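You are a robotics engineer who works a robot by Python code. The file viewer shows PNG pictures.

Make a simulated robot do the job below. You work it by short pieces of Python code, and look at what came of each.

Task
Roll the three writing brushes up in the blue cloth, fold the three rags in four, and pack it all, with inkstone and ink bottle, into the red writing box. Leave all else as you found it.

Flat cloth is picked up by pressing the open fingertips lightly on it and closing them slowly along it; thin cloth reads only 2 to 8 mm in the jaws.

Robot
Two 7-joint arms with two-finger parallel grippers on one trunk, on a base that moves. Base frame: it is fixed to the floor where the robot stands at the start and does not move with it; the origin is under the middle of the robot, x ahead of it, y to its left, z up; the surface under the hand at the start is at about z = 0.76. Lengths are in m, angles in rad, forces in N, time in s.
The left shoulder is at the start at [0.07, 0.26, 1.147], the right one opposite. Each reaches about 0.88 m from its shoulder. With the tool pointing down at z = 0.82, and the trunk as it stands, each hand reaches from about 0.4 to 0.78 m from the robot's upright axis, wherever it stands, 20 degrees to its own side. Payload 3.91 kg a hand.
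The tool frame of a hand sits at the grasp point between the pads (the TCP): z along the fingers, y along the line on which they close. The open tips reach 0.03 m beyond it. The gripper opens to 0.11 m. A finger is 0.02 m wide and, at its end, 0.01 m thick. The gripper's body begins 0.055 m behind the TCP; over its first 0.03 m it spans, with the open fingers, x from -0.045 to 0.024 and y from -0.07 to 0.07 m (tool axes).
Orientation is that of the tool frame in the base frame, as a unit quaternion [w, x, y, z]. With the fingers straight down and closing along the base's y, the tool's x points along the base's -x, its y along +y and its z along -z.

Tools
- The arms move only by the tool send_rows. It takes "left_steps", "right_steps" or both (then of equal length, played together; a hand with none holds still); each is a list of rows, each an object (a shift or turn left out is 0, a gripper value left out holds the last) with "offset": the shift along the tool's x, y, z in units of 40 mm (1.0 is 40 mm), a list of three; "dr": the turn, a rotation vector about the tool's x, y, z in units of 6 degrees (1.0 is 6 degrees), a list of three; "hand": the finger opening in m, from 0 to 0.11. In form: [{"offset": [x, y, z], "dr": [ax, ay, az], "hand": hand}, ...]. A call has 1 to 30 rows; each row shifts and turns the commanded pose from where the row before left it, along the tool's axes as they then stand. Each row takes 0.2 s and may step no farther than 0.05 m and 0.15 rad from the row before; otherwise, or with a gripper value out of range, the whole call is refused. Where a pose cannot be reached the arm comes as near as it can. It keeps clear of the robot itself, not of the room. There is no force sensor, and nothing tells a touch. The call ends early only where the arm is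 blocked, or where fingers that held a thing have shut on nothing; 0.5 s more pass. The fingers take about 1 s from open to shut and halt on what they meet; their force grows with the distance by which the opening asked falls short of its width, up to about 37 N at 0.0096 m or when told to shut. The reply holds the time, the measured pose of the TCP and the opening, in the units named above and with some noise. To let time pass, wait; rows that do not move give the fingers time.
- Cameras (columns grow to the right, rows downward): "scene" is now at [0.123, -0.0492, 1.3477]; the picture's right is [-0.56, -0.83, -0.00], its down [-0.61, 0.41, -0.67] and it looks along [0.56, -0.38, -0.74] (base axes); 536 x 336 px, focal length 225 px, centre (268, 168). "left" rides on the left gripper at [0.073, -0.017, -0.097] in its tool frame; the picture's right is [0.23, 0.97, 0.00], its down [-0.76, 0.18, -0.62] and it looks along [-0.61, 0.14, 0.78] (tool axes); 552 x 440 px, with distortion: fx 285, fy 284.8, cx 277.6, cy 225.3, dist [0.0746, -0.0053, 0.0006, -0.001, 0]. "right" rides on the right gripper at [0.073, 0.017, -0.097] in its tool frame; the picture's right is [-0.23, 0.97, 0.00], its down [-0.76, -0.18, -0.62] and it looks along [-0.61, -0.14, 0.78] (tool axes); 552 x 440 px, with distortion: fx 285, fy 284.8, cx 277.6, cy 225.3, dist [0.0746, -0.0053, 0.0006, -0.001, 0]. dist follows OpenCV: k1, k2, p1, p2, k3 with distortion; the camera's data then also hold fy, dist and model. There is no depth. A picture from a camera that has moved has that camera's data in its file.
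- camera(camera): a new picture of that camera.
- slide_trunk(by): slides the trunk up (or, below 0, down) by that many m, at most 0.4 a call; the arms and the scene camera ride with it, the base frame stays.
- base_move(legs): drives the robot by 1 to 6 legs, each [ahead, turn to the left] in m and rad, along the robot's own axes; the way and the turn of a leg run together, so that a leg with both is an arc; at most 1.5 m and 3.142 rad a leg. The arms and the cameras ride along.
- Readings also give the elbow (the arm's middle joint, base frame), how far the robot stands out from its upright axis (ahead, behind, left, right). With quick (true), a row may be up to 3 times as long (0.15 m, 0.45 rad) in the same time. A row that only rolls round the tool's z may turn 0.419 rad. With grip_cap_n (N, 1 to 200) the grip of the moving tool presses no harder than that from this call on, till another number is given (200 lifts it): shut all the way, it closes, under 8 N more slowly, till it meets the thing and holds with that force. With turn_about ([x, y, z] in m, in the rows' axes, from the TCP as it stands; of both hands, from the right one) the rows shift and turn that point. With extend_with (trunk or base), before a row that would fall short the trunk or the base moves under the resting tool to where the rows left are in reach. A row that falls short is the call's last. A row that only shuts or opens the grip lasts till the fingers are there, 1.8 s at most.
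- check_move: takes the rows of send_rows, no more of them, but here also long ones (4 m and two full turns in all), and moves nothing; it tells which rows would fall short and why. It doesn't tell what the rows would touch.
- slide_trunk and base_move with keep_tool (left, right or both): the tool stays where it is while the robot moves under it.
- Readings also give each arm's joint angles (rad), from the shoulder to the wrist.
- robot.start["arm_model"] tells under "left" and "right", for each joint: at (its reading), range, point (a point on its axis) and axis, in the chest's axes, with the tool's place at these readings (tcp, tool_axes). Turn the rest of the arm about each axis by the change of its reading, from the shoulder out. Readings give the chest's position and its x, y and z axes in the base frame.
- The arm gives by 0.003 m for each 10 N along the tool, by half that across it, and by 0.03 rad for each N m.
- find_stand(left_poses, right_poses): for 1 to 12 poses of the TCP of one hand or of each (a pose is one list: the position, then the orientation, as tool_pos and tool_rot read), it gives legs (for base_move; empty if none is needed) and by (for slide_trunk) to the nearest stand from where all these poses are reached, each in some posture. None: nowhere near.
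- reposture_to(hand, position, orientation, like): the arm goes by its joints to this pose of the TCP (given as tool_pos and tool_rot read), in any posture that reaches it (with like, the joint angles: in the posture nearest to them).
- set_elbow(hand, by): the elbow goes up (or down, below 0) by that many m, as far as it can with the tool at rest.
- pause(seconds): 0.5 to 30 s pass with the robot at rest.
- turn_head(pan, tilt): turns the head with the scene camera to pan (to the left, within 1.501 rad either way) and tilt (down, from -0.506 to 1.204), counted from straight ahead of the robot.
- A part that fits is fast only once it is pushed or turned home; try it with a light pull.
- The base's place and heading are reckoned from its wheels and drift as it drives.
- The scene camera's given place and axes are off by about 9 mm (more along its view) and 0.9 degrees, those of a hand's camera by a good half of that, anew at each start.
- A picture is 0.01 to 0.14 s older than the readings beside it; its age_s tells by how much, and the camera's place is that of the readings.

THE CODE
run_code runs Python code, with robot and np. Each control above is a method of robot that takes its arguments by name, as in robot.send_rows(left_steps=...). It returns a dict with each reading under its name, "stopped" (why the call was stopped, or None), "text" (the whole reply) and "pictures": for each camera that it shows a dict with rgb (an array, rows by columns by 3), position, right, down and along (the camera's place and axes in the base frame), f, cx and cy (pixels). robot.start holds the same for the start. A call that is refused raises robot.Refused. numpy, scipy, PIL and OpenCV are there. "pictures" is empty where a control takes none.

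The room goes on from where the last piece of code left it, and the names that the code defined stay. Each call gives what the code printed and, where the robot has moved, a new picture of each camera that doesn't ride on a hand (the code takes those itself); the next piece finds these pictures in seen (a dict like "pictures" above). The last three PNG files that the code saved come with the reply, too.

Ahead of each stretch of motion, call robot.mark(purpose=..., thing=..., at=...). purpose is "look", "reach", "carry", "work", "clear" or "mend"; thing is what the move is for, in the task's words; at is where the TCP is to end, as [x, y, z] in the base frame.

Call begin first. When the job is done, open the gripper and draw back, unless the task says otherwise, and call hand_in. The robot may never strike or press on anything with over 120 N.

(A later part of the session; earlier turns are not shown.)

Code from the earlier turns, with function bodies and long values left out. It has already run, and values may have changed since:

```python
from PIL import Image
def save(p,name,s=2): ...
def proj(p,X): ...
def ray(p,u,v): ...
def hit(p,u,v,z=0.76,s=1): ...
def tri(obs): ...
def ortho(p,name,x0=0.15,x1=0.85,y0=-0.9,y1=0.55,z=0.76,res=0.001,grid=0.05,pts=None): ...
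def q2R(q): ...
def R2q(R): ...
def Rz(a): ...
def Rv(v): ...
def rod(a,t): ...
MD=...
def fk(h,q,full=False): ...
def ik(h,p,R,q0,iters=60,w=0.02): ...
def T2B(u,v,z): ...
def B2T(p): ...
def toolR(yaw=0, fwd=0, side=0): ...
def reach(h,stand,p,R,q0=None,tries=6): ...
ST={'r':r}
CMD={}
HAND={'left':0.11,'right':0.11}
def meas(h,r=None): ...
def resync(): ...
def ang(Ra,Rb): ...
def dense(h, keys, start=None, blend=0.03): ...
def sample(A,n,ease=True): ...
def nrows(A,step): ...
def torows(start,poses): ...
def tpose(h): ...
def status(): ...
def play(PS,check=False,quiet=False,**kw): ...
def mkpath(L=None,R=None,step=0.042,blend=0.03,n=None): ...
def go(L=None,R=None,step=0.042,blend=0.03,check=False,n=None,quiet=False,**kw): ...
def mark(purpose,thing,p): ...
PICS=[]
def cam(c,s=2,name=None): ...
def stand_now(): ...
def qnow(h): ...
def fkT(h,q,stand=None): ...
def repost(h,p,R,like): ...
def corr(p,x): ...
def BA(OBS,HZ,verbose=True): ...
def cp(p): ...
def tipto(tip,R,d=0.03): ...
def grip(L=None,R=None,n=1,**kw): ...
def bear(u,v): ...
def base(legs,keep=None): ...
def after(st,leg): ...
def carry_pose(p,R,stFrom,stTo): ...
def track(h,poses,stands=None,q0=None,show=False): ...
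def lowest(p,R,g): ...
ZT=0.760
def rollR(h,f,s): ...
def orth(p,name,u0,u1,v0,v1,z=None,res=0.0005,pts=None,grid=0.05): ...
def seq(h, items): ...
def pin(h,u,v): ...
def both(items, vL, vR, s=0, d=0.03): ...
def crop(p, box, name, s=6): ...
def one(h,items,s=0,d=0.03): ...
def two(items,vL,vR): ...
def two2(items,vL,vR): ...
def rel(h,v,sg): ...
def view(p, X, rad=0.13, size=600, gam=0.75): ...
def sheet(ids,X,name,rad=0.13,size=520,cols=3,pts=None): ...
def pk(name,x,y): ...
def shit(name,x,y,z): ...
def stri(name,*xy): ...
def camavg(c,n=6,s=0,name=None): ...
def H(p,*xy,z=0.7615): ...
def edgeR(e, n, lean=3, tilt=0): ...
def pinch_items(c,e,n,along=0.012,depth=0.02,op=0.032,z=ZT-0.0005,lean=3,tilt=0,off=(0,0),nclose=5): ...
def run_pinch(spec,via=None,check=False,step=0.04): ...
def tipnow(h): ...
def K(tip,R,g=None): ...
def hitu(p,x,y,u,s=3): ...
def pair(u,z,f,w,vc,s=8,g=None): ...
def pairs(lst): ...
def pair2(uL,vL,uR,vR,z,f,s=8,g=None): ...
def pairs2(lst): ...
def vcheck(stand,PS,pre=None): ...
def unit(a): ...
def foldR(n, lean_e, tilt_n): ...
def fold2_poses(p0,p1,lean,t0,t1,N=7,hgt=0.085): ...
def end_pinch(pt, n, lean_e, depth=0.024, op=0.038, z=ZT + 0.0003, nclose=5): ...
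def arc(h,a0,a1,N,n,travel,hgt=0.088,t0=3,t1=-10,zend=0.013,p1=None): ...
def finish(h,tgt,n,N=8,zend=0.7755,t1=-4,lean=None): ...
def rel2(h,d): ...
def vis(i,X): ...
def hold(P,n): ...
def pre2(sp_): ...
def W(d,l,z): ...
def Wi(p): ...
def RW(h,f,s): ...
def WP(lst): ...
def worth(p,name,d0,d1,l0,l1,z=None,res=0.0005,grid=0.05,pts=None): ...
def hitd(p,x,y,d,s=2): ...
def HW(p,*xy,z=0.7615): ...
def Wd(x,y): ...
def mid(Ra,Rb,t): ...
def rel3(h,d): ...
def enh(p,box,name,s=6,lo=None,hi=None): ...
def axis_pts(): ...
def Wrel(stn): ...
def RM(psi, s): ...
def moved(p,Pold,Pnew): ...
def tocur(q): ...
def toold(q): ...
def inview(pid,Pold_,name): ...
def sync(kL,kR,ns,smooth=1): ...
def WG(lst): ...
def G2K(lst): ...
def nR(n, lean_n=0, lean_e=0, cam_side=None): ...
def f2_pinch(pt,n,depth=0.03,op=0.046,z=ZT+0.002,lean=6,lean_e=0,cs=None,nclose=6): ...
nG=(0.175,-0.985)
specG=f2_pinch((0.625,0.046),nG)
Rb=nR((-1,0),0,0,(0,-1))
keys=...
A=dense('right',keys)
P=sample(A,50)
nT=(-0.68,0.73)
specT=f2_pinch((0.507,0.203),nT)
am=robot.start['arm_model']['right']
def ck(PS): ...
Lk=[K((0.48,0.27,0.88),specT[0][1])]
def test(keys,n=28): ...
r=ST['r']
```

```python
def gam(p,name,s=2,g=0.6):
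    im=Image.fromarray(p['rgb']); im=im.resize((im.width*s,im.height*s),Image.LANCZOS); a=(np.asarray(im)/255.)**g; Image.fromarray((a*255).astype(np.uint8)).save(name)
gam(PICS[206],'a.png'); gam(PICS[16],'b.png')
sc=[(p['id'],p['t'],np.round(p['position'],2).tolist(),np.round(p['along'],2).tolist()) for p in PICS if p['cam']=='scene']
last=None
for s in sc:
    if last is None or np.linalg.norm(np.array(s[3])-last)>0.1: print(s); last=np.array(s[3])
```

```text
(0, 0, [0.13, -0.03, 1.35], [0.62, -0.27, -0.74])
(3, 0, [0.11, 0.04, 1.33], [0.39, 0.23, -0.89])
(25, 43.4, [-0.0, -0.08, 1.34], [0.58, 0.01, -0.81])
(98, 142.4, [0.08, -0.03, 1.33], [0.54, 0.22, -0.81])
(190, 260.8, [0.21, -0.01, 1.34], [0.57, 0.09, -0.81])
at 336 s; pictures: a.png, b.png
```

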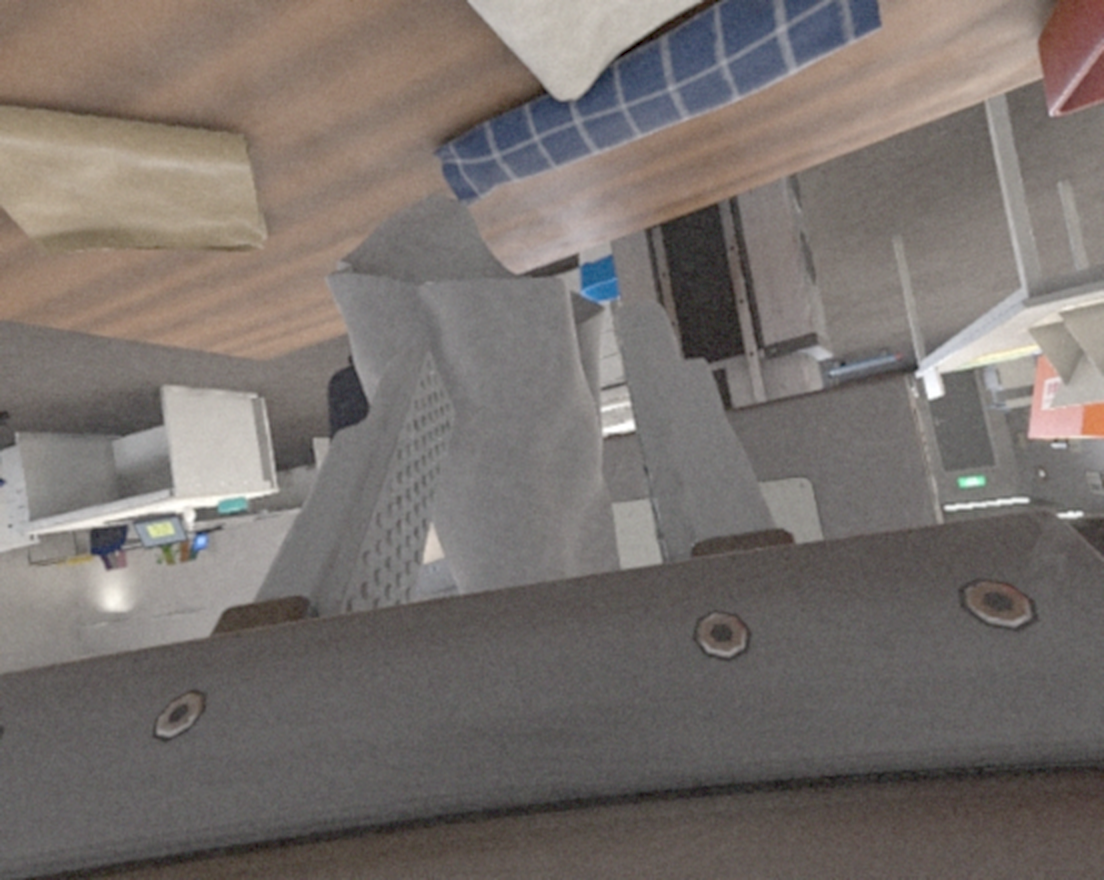

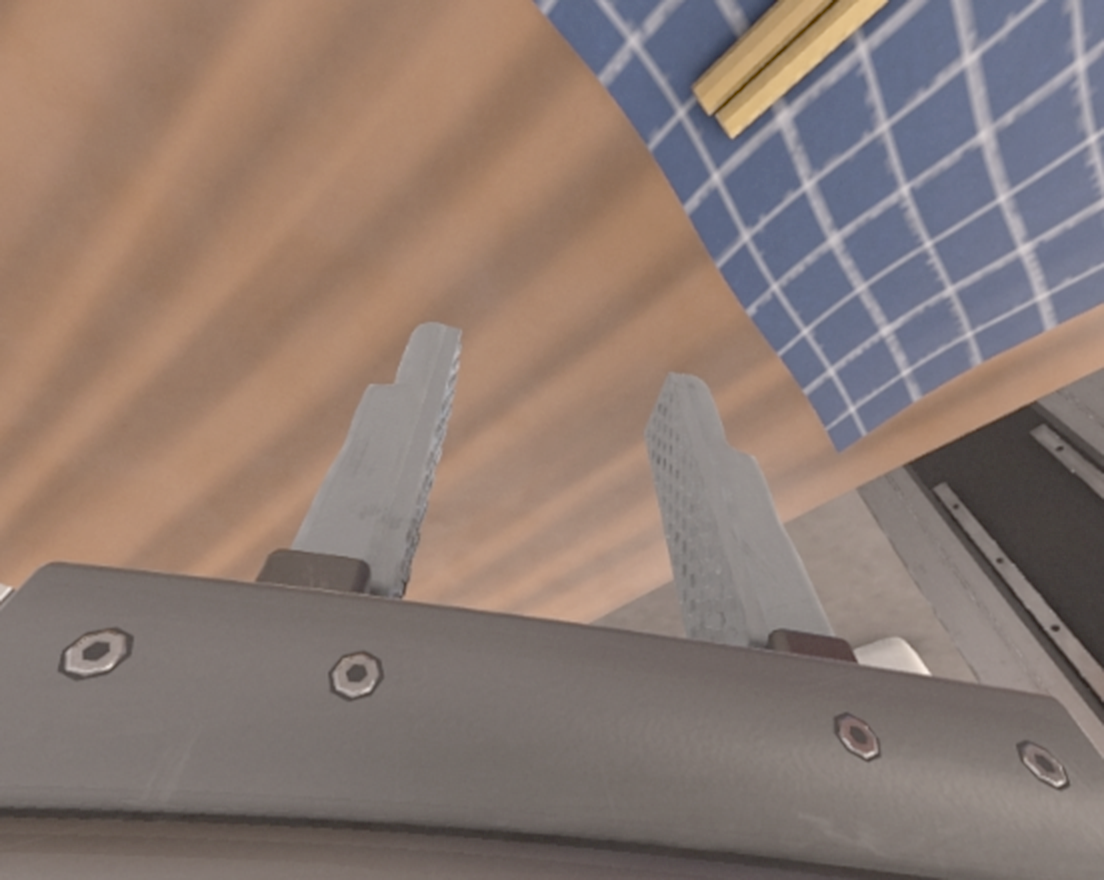

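```python
def rays_robot(p,st,pts):
    q=cp(p); Rb=Rz(np.radians(st[2])); o=Rb.T@(np.array(q['position'])-[st[0],st[1],0]); out=[]
    for x,y in pts:
        d=Rb.T@ray(q,(x+0.5)/2-0.5,(y+0.5)/2-0.5); out.append([np.round(o+d*(xx-o[0])/d[0],3)[1:].tolist() for xx in(0,-0.05,-0.1,-0.15)])
    print(np.round(o,3)); 
    for a,b in zip(pts,out): print(a,b)
rays_robot(PICS[206],stand_now(),[(612,240),(645,230),(657,235),(672,335),(728,205),(756,390),(785,180),(812,335),(798,178),(828,340)])
rays_robot(PICS[16],(0,0,10.2),[(860,488),(950,625),(905,465),(940,490),(1056,628),(1040,432),(1095,475)])
ps0=PICS[0]; gam(PICS[0],'a.png',2,0.7); gam(PICS[3],'b.png',2,0.7)
```

```text
[ 0.604 -0.173  1.001]
(612, 240) [[0.072, 0.732], [0.092, 0.709], [0.112, 0.687], [0.133, 0.665]]
(645, 230) [[0.032, 0.736], [0.048, 0.714], [0.065, 0.692], [0.082, 0.67]]
(657, 235) [[0.019, 0.746], [0.035, 0.725], [0.051, 0.704], [0.067, 0.683]]
(672, 335) [[0.022, 0.858], [0.039, 0.846], [0.055, 0.834], [0.071, 0.822]]
(728, 205) [[-0.058, 0.746], [-0.049, 0.725], [-0.039, 0.704], [-0.03, 0.683]]
(756, 390) [[-0.052, 0.937], [-0.042, 0.932], [-0.032, 0.927], [-0.022, 0.921]]
(785, 180) [[-0.113, 0.745], [-0.108, 0.724], [-0.103, 0.703], [-0.098, 0.682]]
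(812, 335) [[-0.111, 0.898], [-0.106, 0.889], [-0.101, 0.88], [-0.095, 0.872]]
(798, 178) [[-0.124, 0.748], [-0.12, 0.727], [-0.115, 0.706], [-0.111, 0.686]]
(828, 340) [[-0.123, 0.906], [-0.119, 0.898], [-0.115, 0.89], [-0.111, 0.883]]
[ 0.44  -0.031  1.021]
(860, 488) [[0.083, 0.629], [0.096, 0.585], [0.109, 0.54], [0.122, 0.496]]
(950, 625) [[0.081, 0.773], [0.094, 0.745], [0.107, 0.717], [0.119, 0.688]]
(905, 465) [[0.042, 0.634], [0.051, 0.591], [0.059, 0.547], [0.067, 0.503]]
(940, 490) [[0.033, 0.674], [0.04, 0.634], [0.048, 0.595], [0.055, 0.556]]
(1056, 628) [[0.031, 0.8], [0.038, 0.775], [0.045, 0.75], [0.052, 0.725]]
(1040, 432) [[-0.04, 0.674], [-0.041, 0.634], [-0.043, 0.595], [-0.044, 0.555]]
(1095, 475) [[-0.043, 0.723], [-0.044, 0.689], [-0.045, 0.655], [-0.046, 0.621]]
at 336 s; pictures: a.png, b.png
```

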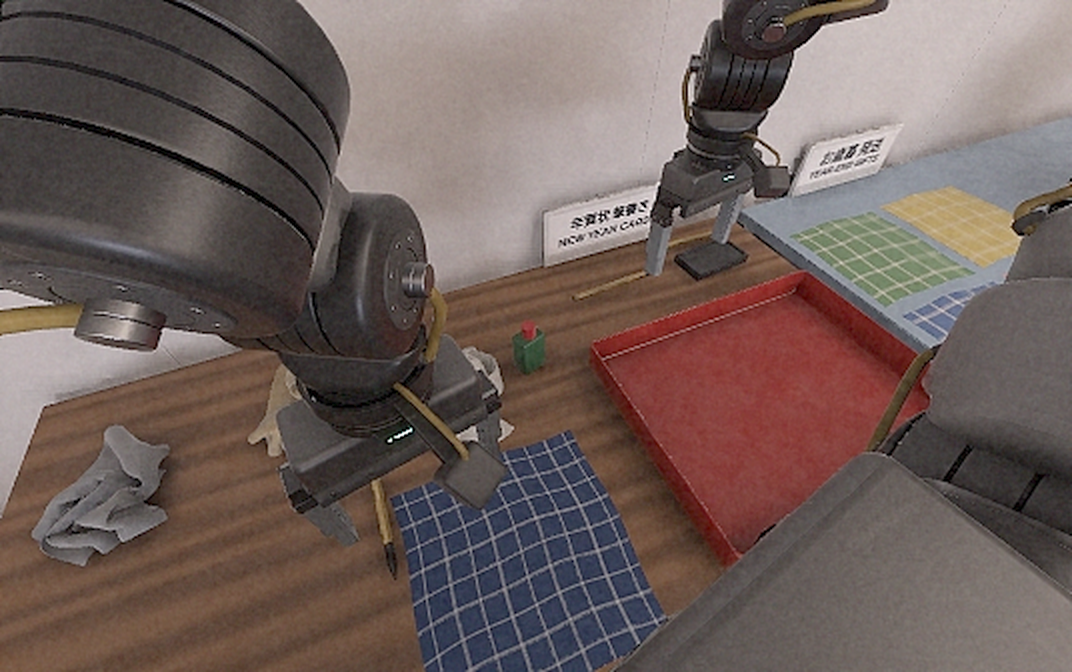

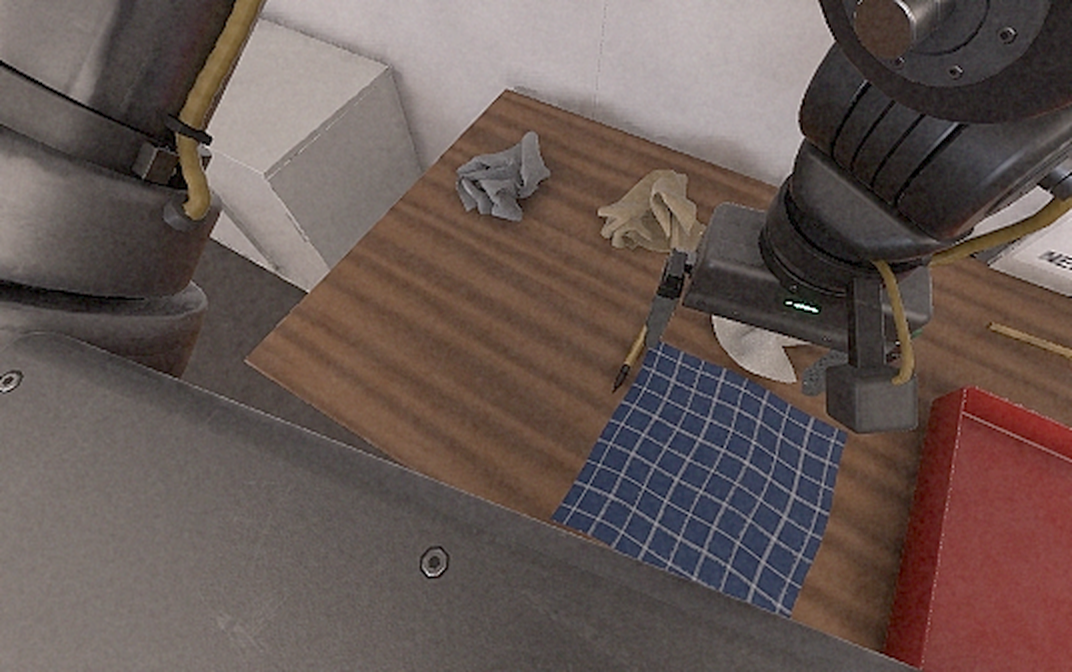

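```python
def vtest(stand,keysR,keysL=None,n=26):
    s0=stand_now()
    def conv(keys): return [(*carry_pose(k[0],k[1],stand,s0),k[2] if len(k)>2 else None) for k in keys]
    kl=conv(keysL) if keysL else Lk
    PR=sample(dense('right',conv(keysR)),n); PL=hold(sample(dense('left',kl),3 if not keysL else n),n)
    t=ck({'left':PL,'right':PR}); return t[:230]
s0=stand_now()
pick=[specG[0],specG[1][2][:3],K((0.63,-0.05,0.95),nR(nG,0))]
for dz in(0,0.08,0.15,0.22):
    st=(s0[0],s0[1],s0[2],s0[3]+dz)
    # grey to far-mid with n=-v ; far-right ; near-right
    a=pick+[K((0.62,-0.2,1.02),toolR(180)),K((0.55,-0.5,0.98),toolR(180)),K((0.47,-0.59,0.92),toolR(180)),K((0.47,-0.56,0.85),nR((0,-1),20)),K((0.47,-0.47,0.78),nR((0,-1),35))]
    b=pick+[K((0.62,-0.2,1.02),toolR(180)),K((0.6,-0.55,0.98),toolR(180)),K((0.47,-0.73,0.92),toolR(180)),K((0.47,-0.70,0.85),nR((0,-1),20)),K((0.47,-0.6,0.78),nR((0,-1),35))]
    c=[K((0.68,-0.3,0.92),toolR(150)),K((0.69,-0.66,0.85),toolR(90)),K((0.69,-0.66,0.765),toolR(90)),K((0.69,-0.66,0.85),toolR(90)),K((0.44,-0.66,0.85),toolR(90)),K((0.44,-0.66,0.77),toolR(90))]
    print(dz); 
    for k in(a,b,c): print('  ',vtest(st,k))
```

```text
0
   right hand would fall short: row 18, 19, 20, 21, 22, 23 (row 18: joint 3, 5 at its end (1 is at the shoulder); short by 0.006 m and 0.0 rad; another posture of the arm reaches the last pose; with extend_with the robot looks for a 
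   right hand would fall short: row 18, 19, 20, 21, 22, 23, 24, 25, 26 (row 18: joint 3, 5 at its end (1 is at the shoulder); short by 0.055 m and 0.0 rad; another posture of the arm reaches the last pose; with extend_with the robot 
   right hand would fall short: row 22, 23, 24, 25, 26 (row 22: joint 3, 5 at its end (1 is at the shoulder); short by 0.006 m and 0.0 rad; another posture of the arm reaches the last pose; with extend_with the robot looks for a plac
0.08
   right hand would fall short: row 20, 21 (row 20: joint 3, 5 at its end (1 is at the shoulder); short by 0.026 m and 0.0 rad; another posture of the arm reaches the last pose; with extend_with the robot looks for a place from which
   right hand would fall short: row 20, 21, 22, 23 (row 20: joint 3, 5 at its end (1 is at the shoulder); short by 0.046 m and 0.0 rad; another posture of the arm reaches the last pose; with extend_with the robot looks for a place fr
   every row is in reach
0.15
   every row is in reach
   every row is in reach
   right hand would fall short: row 15, 16, 17 (row 15: joint 3 at its end (1 is at the shoulder); short by 0.005 m and 0.0 rad; another posture of the arm reaches the last pose; with extend_with the robot looks for a place from whic
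0.22
   every row is in reach
   right hand would fall short: row 6 (row 6: the arm would meet the robot's body; short by 0.015 m and 0.0 rad; another posture of the arm reaches the last pose; with extend_with the robot looks for a place from which the rows are i
   right hand would fall short: row 15, 16, 17, 18 (row 15: joint 3 at its end (1 is at the shoulder); short by 0.033 m and 0.07 rad; another posture of the arm reaches the last pose; with extend_with the robot looks for a place from
at 336 s; pictures: scene
```

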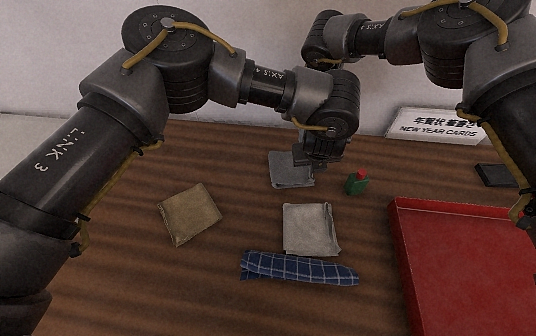

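```python
for dz in(0.11,0.14,0.18):
    st=(s0[0],s0[1],s0[2],s0[3]+dz)
    a=pick+[K((0.62,-0.2,1.02),toolR(180)),K((0.55,-0.55,0.98),toolR(180)),K((0.3,-0.73,0.92),toolR(180)),K((0.3,-0.70,0.85),nR((0,-1),20)),K((0.3,-0.6,0.78),nR((0,-1),35))]
    b=pick+[K((0.62,-0.2,1.02),toolR(180)),K((0.55,-0.55,0.98),toolR(140)),K((0.235,-0.66,0.92),Rb),K((0.27,-0.66,0.85),nR((-1,0),20,0,(0,-1))),K((0.36,-0.66,0.78),nR((-1,0),35,0,(0,-1)))]
    c=[K((0.68,-0.3,0.92),toolR(150)),K((0.69,-0.66,0.85),toolR(90)),K((0.69,-0.66,0.765),toolR(90)),K((0.69,-0.66,0.85),toolR(90)),K((0.44,-0.66,0.85),toolR(90)),K((0.44,-0.66,0.77),toolR(90))]
    d=pick+[K((0.62,-0.2,1.02),toolR(180)),K((0.55,-0.5,0.98),toolR(180)),K((0.47,-0.57,0.92),toolR(180)),K((0.47,-0.53,0.85),nR((0,-1),20)),K((0.47,-0.435,0.78),nR((0,-1),35))]
    e=[K((0.59,-0.2,0.92),toolR(180)),K((0.59,-0.2,0.80),toolR(180)),K((0.59,-0.2,0.88),toolR(180)),K((0.515,-0.70,0.88),toolR(170)),K((0.515,-0.70,0.805),toolR(170))]
    print(dz); 
    for k in(a,b,c,d,e): print('  ',vtest(st,k))
```

```text
0.11
   right hand would fall short: row 18, 19, 20, 21, 22, 23, 24, 25, 26 (row 18: joint 3, 5 at its end (1 is at the shoulder); short by 0.058 m and 0.0 rad; another posture of the arm reaches the last pose; with extend_with the robot 
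   right hand would fall short: row 17, 18, 19, 20, 21, 22, 23, 24, 25 (row 17: joint 3, 5 at its end (1 is at the shoulder); short by 0.011 m and 0.017 rad; another posture of the arm reaches the last pose; with extend_with the robo
   every row is in reach
   every row is in reach
   every row is in reach
0.14
   right hand would fall short: row 18, 19, 20, 21, 22, 23, 24, 25 (row 18: joint 3, 5 at its end (1 is at the shoulder); short by 0.023 m and 0.0 rad; another posture of the arm reaches the last pose; with extend_with the robot look
   right hand would fall short: row 18, 19, 20, 21, 22, 23, 24 (row 18: joint 3, 5 at its end (1 is at the shoulder); short by 0.04 m and 0.105 rad; another posture of the arm reaches the last pose; with extend_with the robot looks f
   right hand would fall short: row 16, 17 (row 16: joint 3 at its end (1 is at the shoulder); short by 0.035 m and 0.0 rad; another posture of the arm reaches the last pose; with extend_with the robot looks for a place from which th
   every row is in reach
   every row is in reach
0.18
   every row is in reach
   every row is in reach
   right hand would fall short: row 15, 16, 17 (row 15: joint 3 at its end (1 is at the shoulder); short by 0.018 m and 0.017 rad; another posture of the arm reaches the last pose; with extend_with the robot looks for a place from wh
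   every row is in reach
   every row is in reach
at 336 s; pictures: scene
```

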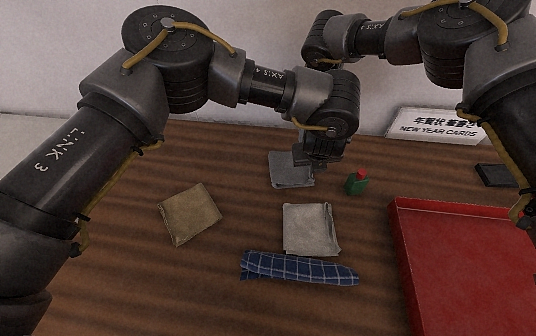

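```python
RT_=specT[0][1]
PL=sample(dense('left',[K((0.55,0.08,0.86),mid(CMD['left'][1],RT_,0.55),0.038),K((0.48,0.27,0.85),RT_,0.046)]),12)
PR=[(CMD['right'][0],CMD['right'][1],0.03)]*4+sample(dense('right',[specG[0]]),8)
ckk=play({'left':PL,'right':PR},check=True)
def maxstep(PS):
    for h in PS:
        Q=[CMD[h]+(0,)]+PS[h]; print(h,round(max(np.linalg.norm(a[0]-b[0]) for a,b in zip(Q,Q[1:])),4),round(max(ang(a[1],b[1]) for a,b in zip(Q,Q[1:])),3))
maxstep({'left':PL,'right':PR})
if 'every row' in ckk['text']:
    mark('reach','grey rag',specG[1][2][0])
    play({'left':PL,'right':PR})
    pr=camavg('right',3,2,'right.png'); pl=camavg('left',3,2,'left.png')
    orth(pr,'o1.png',0.53,0.76,-0.13,0.11,z=0.765,res=0.0003,grid=0.02)
```

```text
12 rows: every row is in reach
left 0.0329 0.079
right 0.019 0.04
left [0.4822 0.2674 0.8803] err [ 0.  -0.3  0.5] ang 0.004 gap 0.0455 q [1.899, 0.541, -2.072, 2.149, -1.239, 0.12, 0.597] elb [0.43 0.45 1.24]
right [0.6254 0.0414 0.832 ] err [-0.3 -0.8  0.2] ang 0.005 gap 0.0449 q [1.744, -0.19, -2.126, 1.253, -1.161, 0.323, -0.171] elb [ 0.54 -0.14  1.19]
t 338.4 stopped None
at 338 s; pictures: scene, right.png, left.png, o1.png
```

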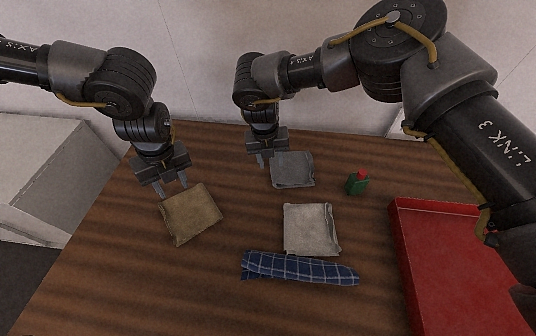

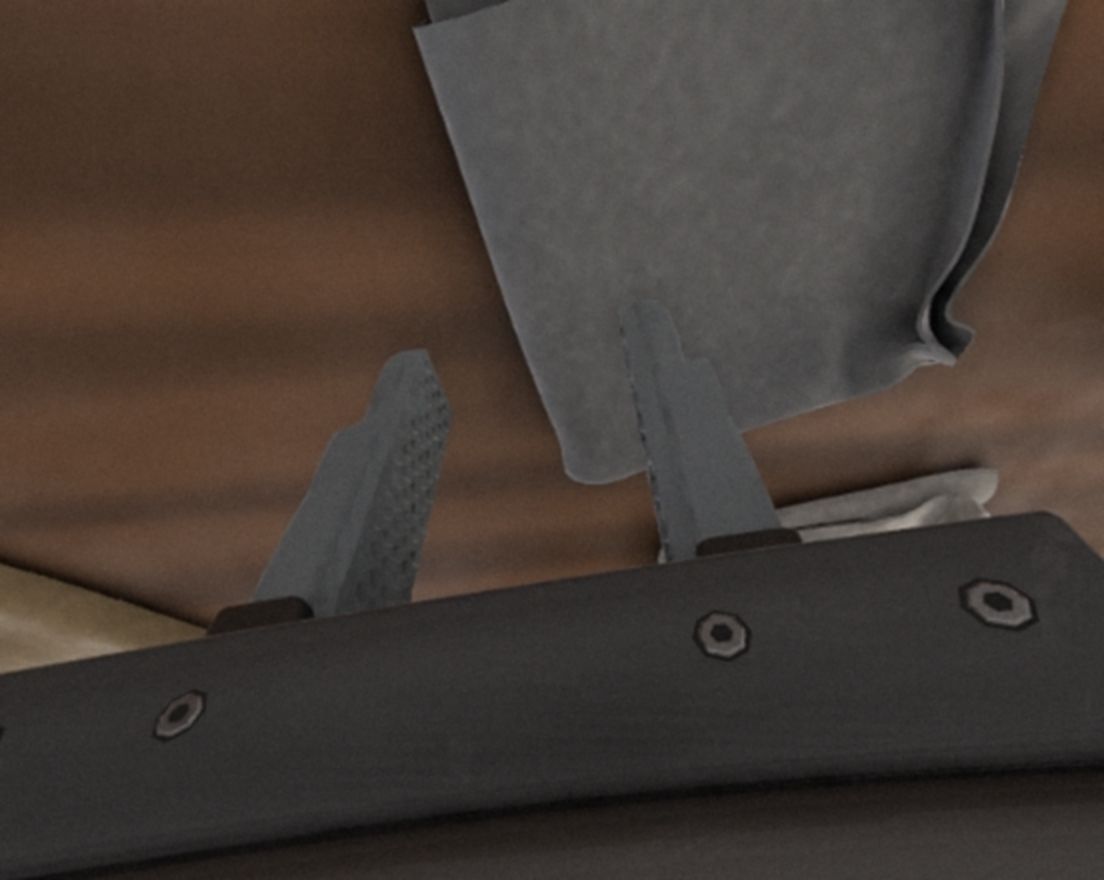

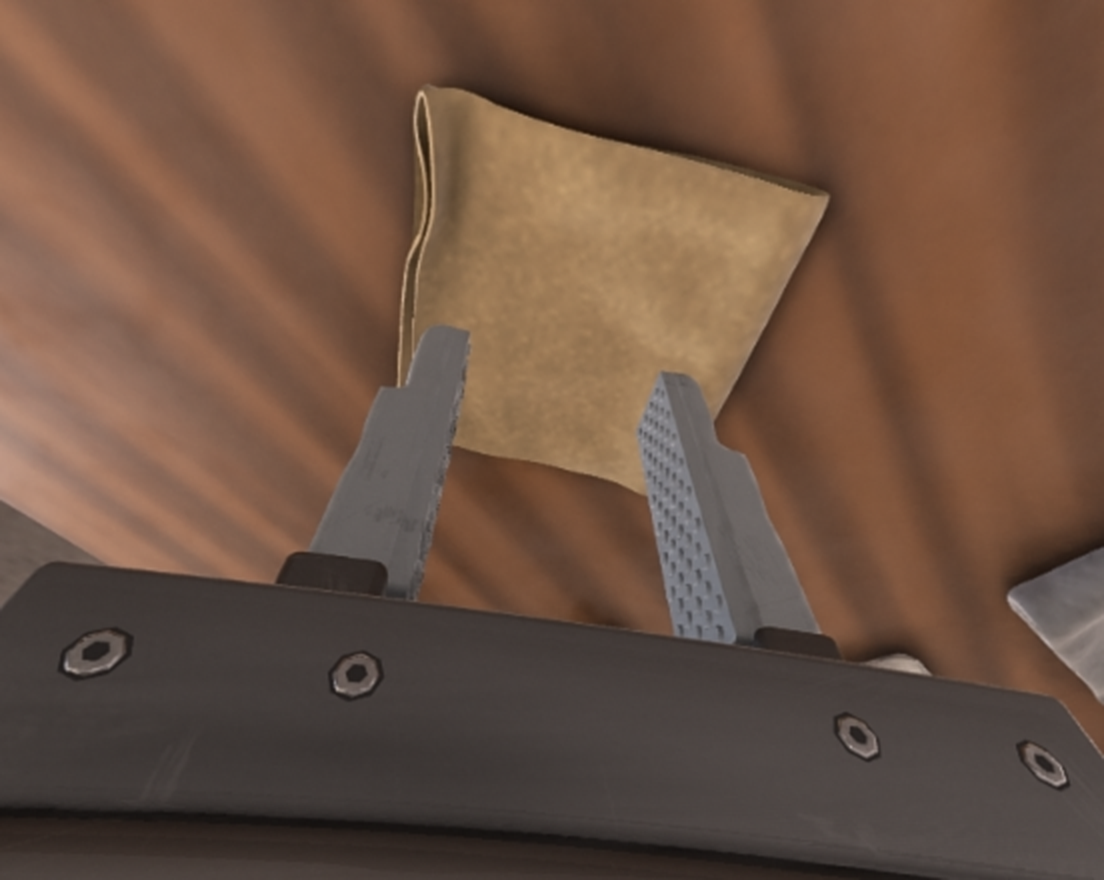

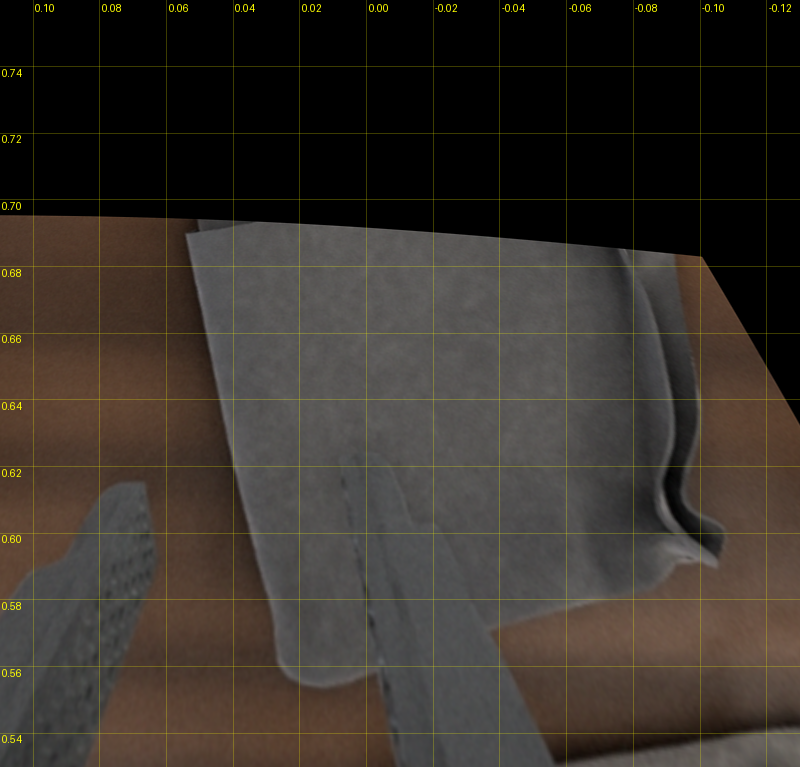

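```python
nG=(0.2,-0.98)
specG=f2_pinch((0.625,0.041),nG,depth=0.031)
mark('reach','grey rag',specG[1][3][0])
play({'right':seq('right',specG[1])})
pr=camavg('right',3,2,'right.png')
```

```text
left [0.4819 0.2673 0.8803] err [-0.2 -0.4  0.5] ang 0.005 gap 0.0455 q [1.897, 0.539, -2.072, 2.149, -1.239, 0.12, 0.597] elb [0.43 0.45 1.24]
right [0.6298 0.0178 0.7938] err [ 0.2 -0.8  2. ] ang 0.003 gap 0.0036 q [1.679, -0.147, -2.166, 1.271, -1.115, 0.253, -0.209] elb [ 0.54 -0.15  1.17]
t 341.9 stopped None
at 342 s; pictures: scene, right.png
```

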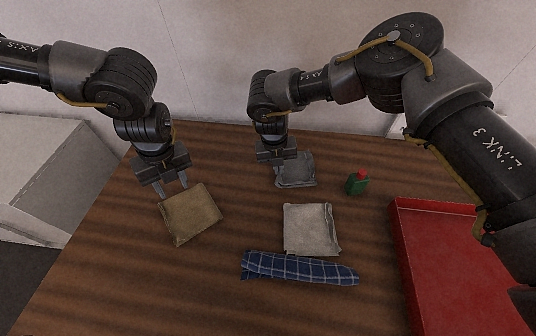

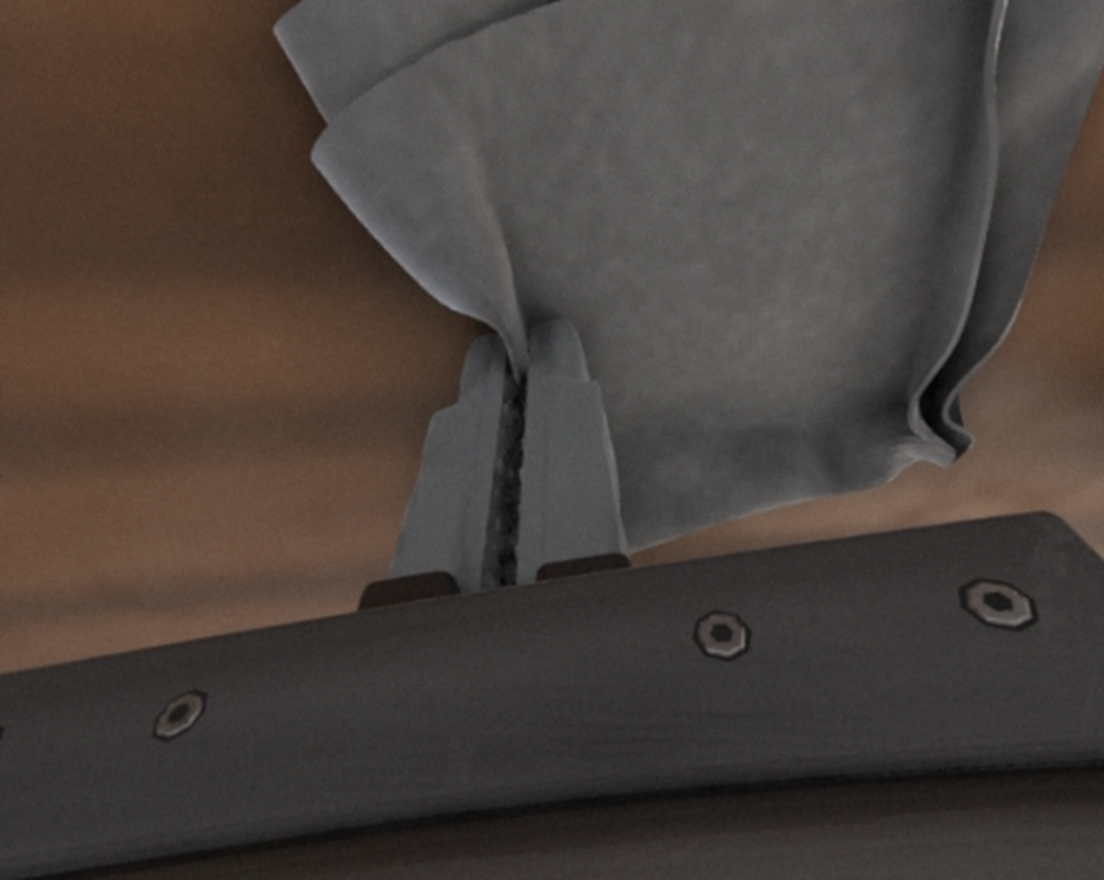

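```python
t=tipnow('right'); print(t)
mark('carry','grey rag',t+[0.002,-0.012,0.075])
go(R=[K(t+[0.002,-0.012,0.045],nR(nG,4))],n=3)
pr=camavg('right',3,2,'right.png'); ps=camavg('scene',4); crop(ps,(230,120,350,210),'c.png',8); pl=camavg('left',3); crop(pl,(400,200,552,380),'c2.png',5)
```

```text
[0.63019896 0.01552509 0.762     ]
left [0.4821 0.2672 0.8803] err [-0.  -0.5  0.5] ang 0.006 gap 0.0455 q [1.899, 0.539, -2.072, 2.149, -1.239, 0.122, 0.597] elb [0.43 0.45 1.24]
right [0.6323 0.0047 0.8372] err [ 0.5 -0.8  0.3] ang 0.005 gap 0.0033 q [1.761, -0.065, -2.103, 1.384, -1.138, 0.267, -0.197] elb [ 0.55 -0.18  1.2 ]
t 343.0 stopped None
at 343 s; pictures: scene, right.png, c.png, c2.png
```

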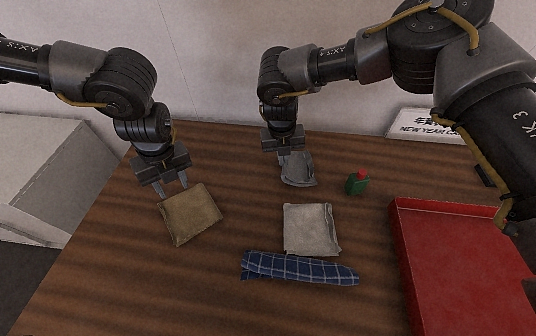

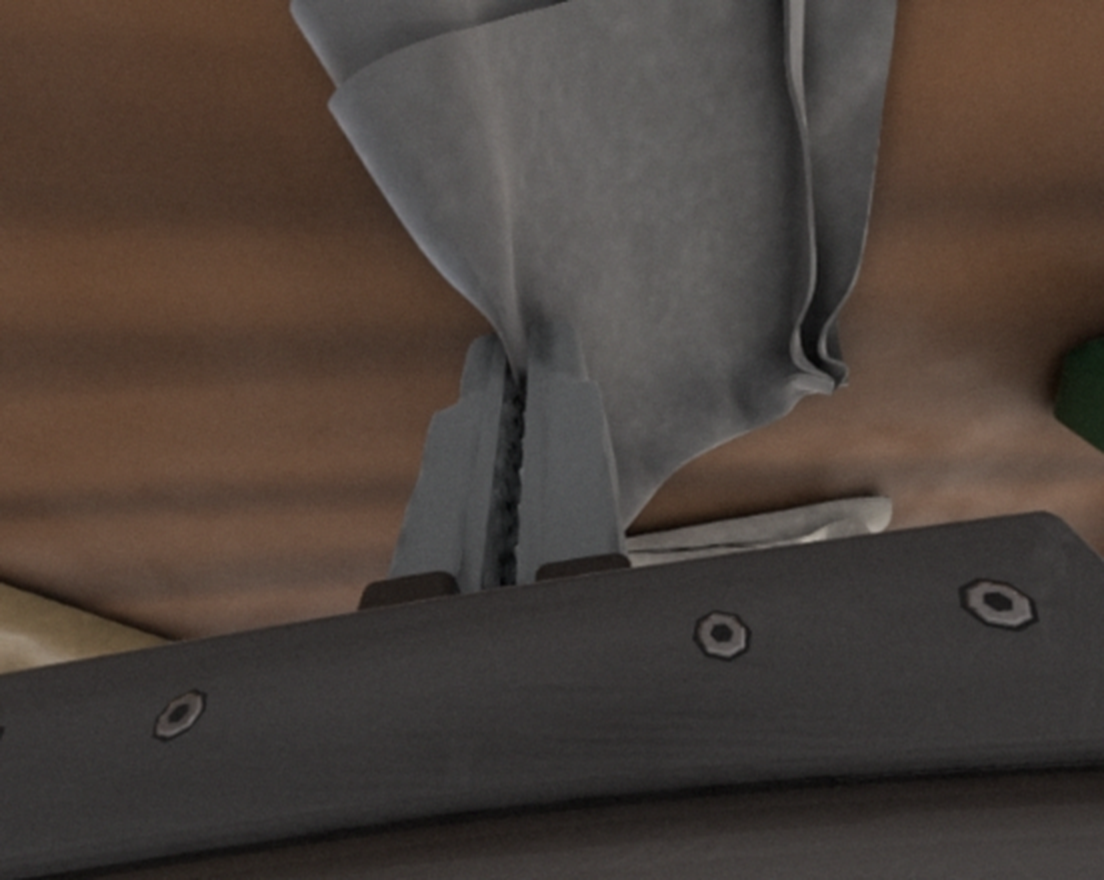

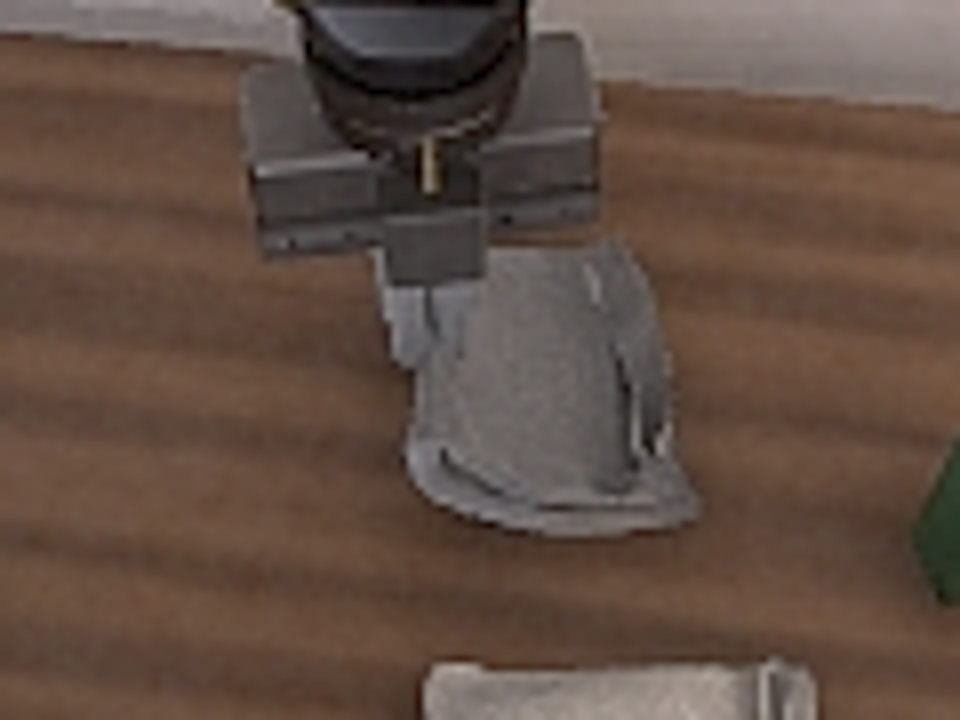

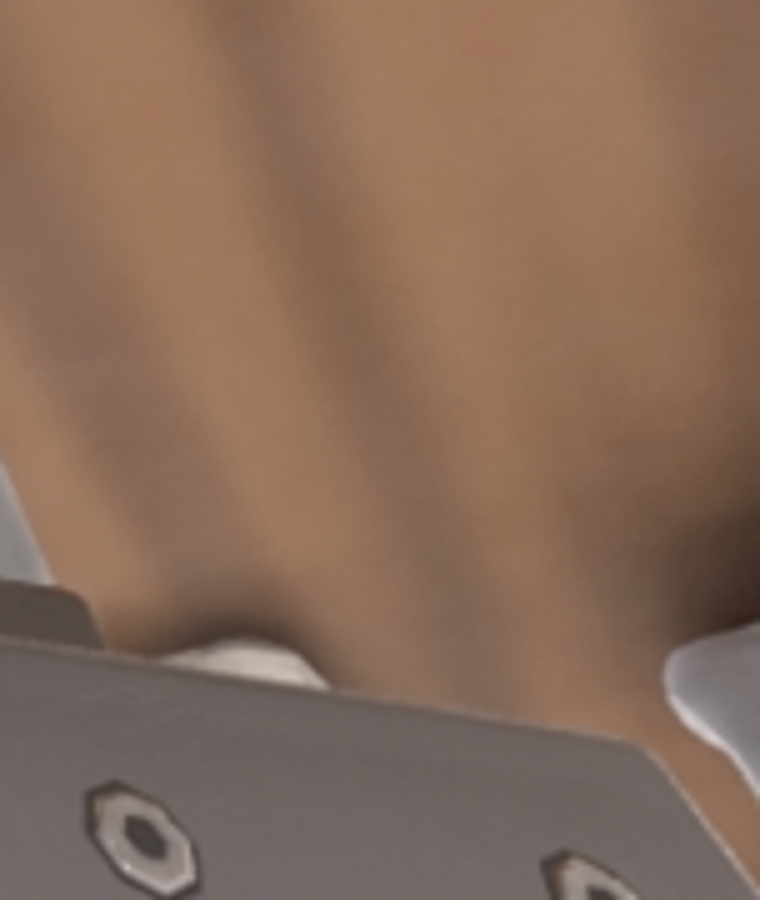

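```python
mark('carry','grey rag',CMD['right'][0]+[0,0,0.11])
hh=dict(HAND)
rr=robot.slide_trunk(by=0.11); ST['r']=rr; resync(); HAND.update(hh); status(); print(stand_now())
pr=camavg('right',3,2,'right.png'); ps=camavg('scene',4); crop(ps,(230,120,350,230),'c.png',8); save(ps,'scene.png')
```

```text
left [0.4826 0.2681 0.9895] err [0. 0. 0.] ang 0.0 gap 0.0455 q [1.897, 0.539, -2.073, 2.149, -1.237, 0.12, 0.595] elb [0.43 0.45 1.35]
right [0.6323 0.0057 0.9462] err [0. 0. 0.] ang 0.0 gap 0.0033 q [1.768, -0.072, -2.122, 1.388, -1.119, 0.276, -0.185] elb [ 0.55 -0.18  1.31]
t 345.2 stopped None
(np.float64(0.08661013420560829), np.float64(-0.027903667373421016), np.float64(7.070068009167786), np.float64(1.2547999999999997))
at 346 s; pictures: scene, right.png, c.png, scene.png
```

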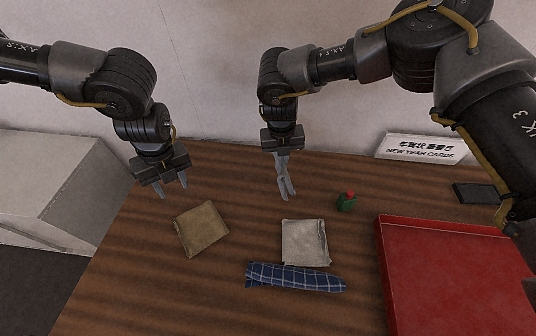

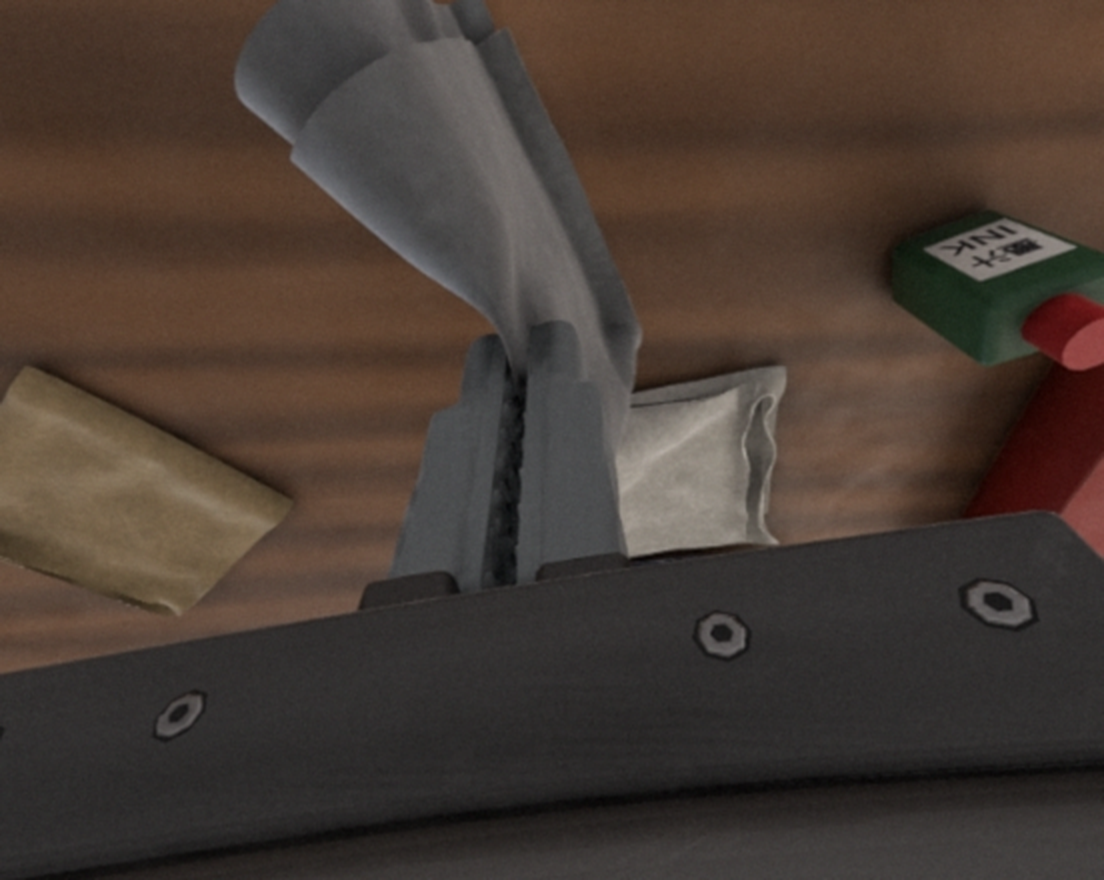

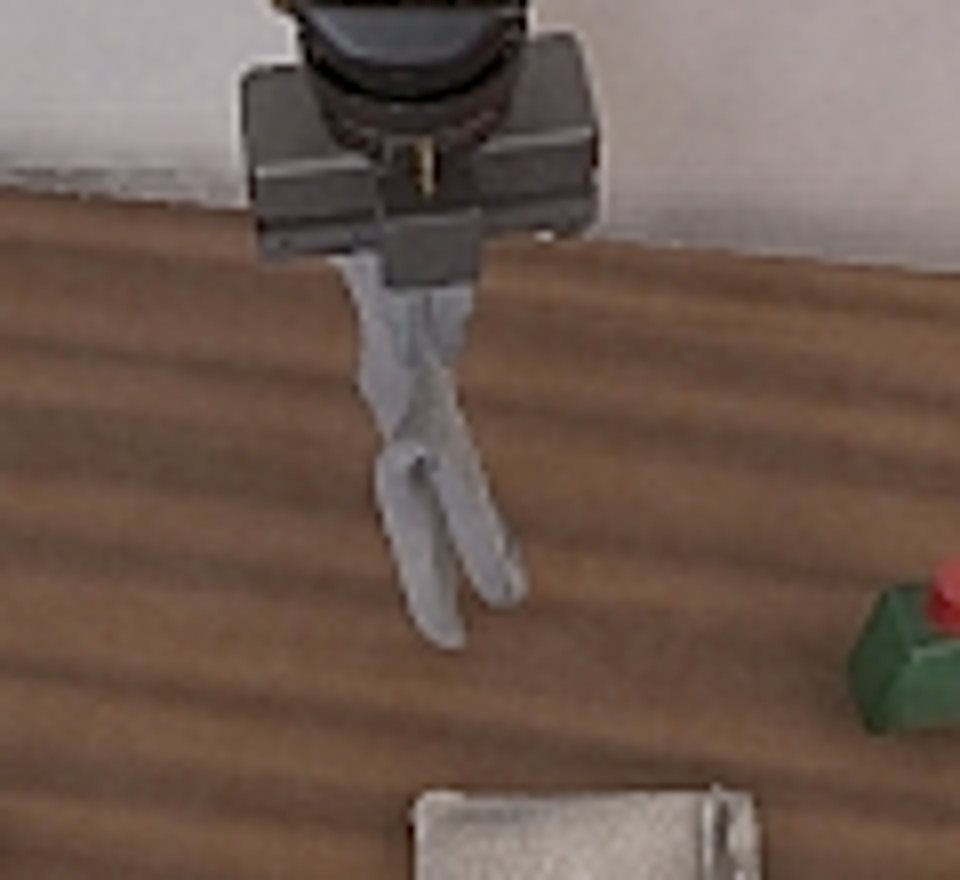

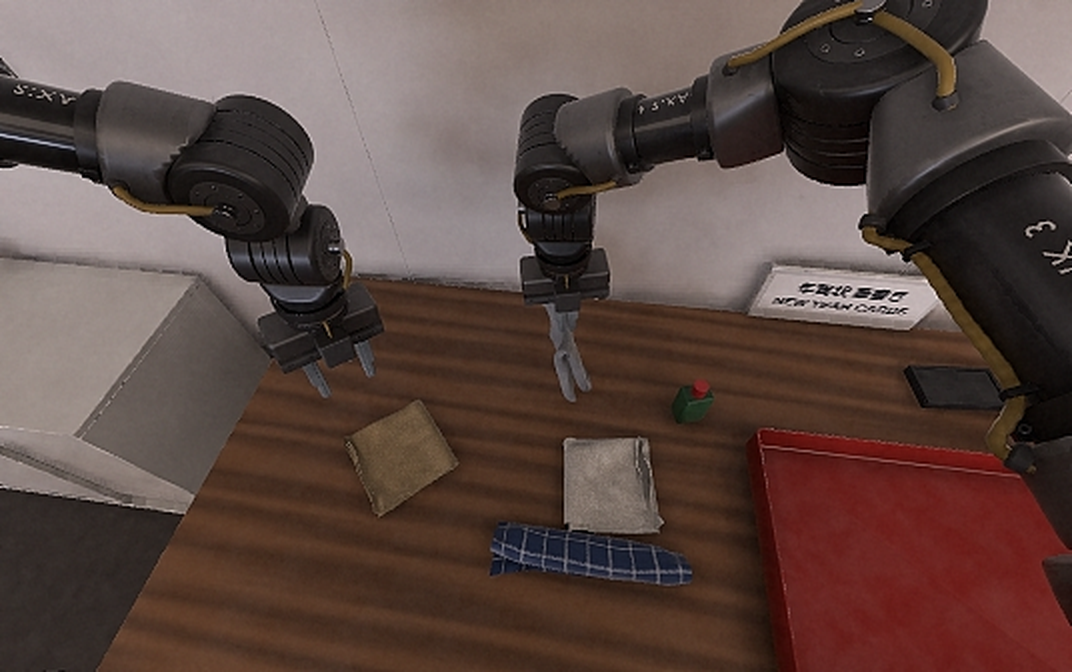

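```python
q=cp(ps); d=ray(q,286.3,200.6); o=q['position']; print('bottom near corner',o+d*(0.57-o[0])/d[0])
keys=[K((0.625,-0.09,1.0),nR(nG,2)),K((0.60,-0.2,1.02),toolR(186)),K((0.53,-0.42,1.0),toolR(180)),K((0.46,-0.59,0.955),toolR(180)),K((0.456,-0.60,0.925),toolR(180))]
PS=mkpath(R=keys,step=0.034,blend=0.05)
c=play(PS,check=True); maxstep(PS)
P2=sample(dense('right',keys+[K((0.456,-0.57,0.885),nR((0,-1),8)),K((0.456,-0.50,0.82),nR((0,-1),25)),K((0.456,-0.44,0.778),nR((0,-1),35))]),30)
print(ck({'right':P2}))
```

```text
bottom near corner [ 0.57       -0.01673034  0.79575503]
22 rows: right hand would fall short: row 19, 20, 21 (row 19: joint 3, 5 at its end (1 is at the shoulder); short by 0.034 m and 0.0 rad; another posture of the arm reaches the last pose; with extend_with the robot looks for a place from which the rows are in reach)
right 0.033 0.028
right hand would fall short: row 19, 20, 21 (row 19: joint 3, 5 at its end (1 is at the shoulder); short by 0.017 m and 0.0 rad; another posture of the arm reaches the last pose; with extend_with the robot looks for a place from which the rows are in reach)
at 347 s; pictures: scene
```

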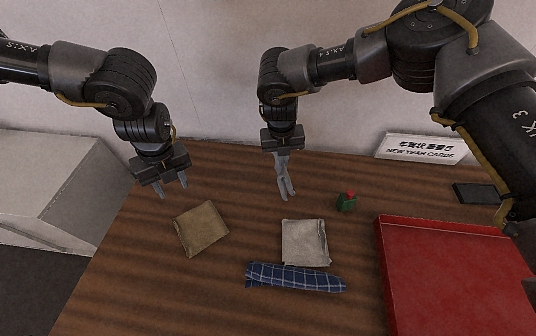

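```python
keys=[K((0.625,-0.09,1.0),nR(nG,4)),K((0.60,-0.2,1.015),nR((0.1,-1),6)),K((0.52,-0.40,0.975),nR((0,-1),12)),K((0.456,-0.585,0.92),nR((0,-1),20))]
PS=mkpath(R=keys,step=0.034,blend=0.05)
c=play(PS,check=True); maxstep(PS)
P2=sample(dense('right',keys+[K((0.456,-0.55,0.875),nR((0,-1),22)),K((0.456,-0.50,0.82),nR((0,-1),28)),K((0.456,-0.44,0.778),nR((0,-1),38))]),30)
t2=ck({'right':P2}); print(t2)
if 'every row' in c['text'] and 'every row' in t2:
    mark('carry','grey rag',(0.456,-0.42,0.80))
    play(PS)
    pr=camavg('right',3,2,'right.png'); ps=camavg('scene',4,2,'scene.png')
```

```text
21 rows: right hand would fall short: row 20, 21 (row 20: joint 3, 5 at its end (1 is at the shoulder); short by 0.019 m and 0.017 rad; another posture of the arm reaches the last pose; with extend_with the robot looks for a place from which the rows are in reach)
right 0.0328 0.03
right hand would fall short: row 22 (row 22: joint 3, 5 at its end (1 is at the shoulder); short by 0.017 m and 0.017 rad; another posture of the arm reaches the last pose; with extend_with the robot looks for a place from which the rows are in reach)
at 347 s; pictures: scene
```

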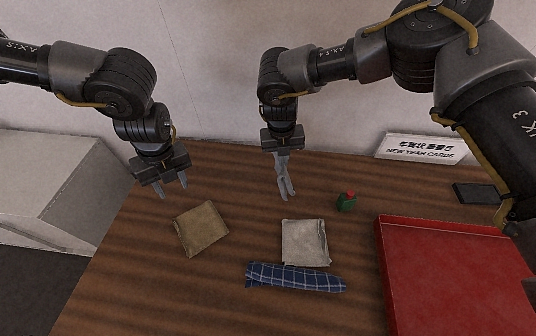

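```python
for ln in(-8,0,8):
  for le in(0,-6):
    for vv,zz in((-0.585,0.915),(-0.57,0.91)):
        keys=[K((0.625,-0.09,1.0),nR(nG,4)),K((0.60,-0.2,1.015),nR((0.1,-1),3)),K((0.53,-0.40,0.965),nR((0,-1),ln,le)),K((0.46,vv,zz),nR((0,-1),ln,le))]
        t1=ck(mkpath(R=keys,step=0.034,blend=0.05))
        P2=sample(dense('right',keys+[K((0.458,-0.545,0.87),nR((0,-1),ln+8,le/2)),K((0.456,-0.50,0.82),nR((0,-1),24)),K((0.456,-0.44,0.778),nR((0,-1),38))]),30)
        print(ln,le,vv,t1[:120],'|',ck({'right':P2})[:120])
```

```text
-8 0 -0.585 every row is in reach | every row is in reach
-8 0 -0.57 every row is in reach | every row is in reach
-8 -6 -0.585 right hand would fall short: row 21 (row 21: joint 3, 5 at its end (1 is at the shoulder); short by 0.009 m and 0.0 rad; | every row is in reach
-8 -6 -0.57 every row is in reach | every row is in reach
0 0 -0.585 every row is in reach | every row is in reach
0 0 -0.57 every row is in reach | every row is in reach
0 -6 -0.585 right hand would fall short: row 21 (row 21: joint 3, 5 at its end (1 is at the shoulder); short by 0.006 m and 0.0 rad; | every row is in reach
0 -6 -0.57 every row is in reach | every row is in reach
8 0 -0.585 right hand would fall short: row 20, 21 (row 20: joint 3, 5 at its end (1 is at the shoulder); short by 0.005 m and 0.0  | every row is in reach
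8 0 -0.57 every row is in reach | every row is in reach
8 -6 -0.585 every row is in reach | every row is in reach
8 -6 -0.57 every row is in reach | every row is in reach
at 347 s; pictures: scene
```

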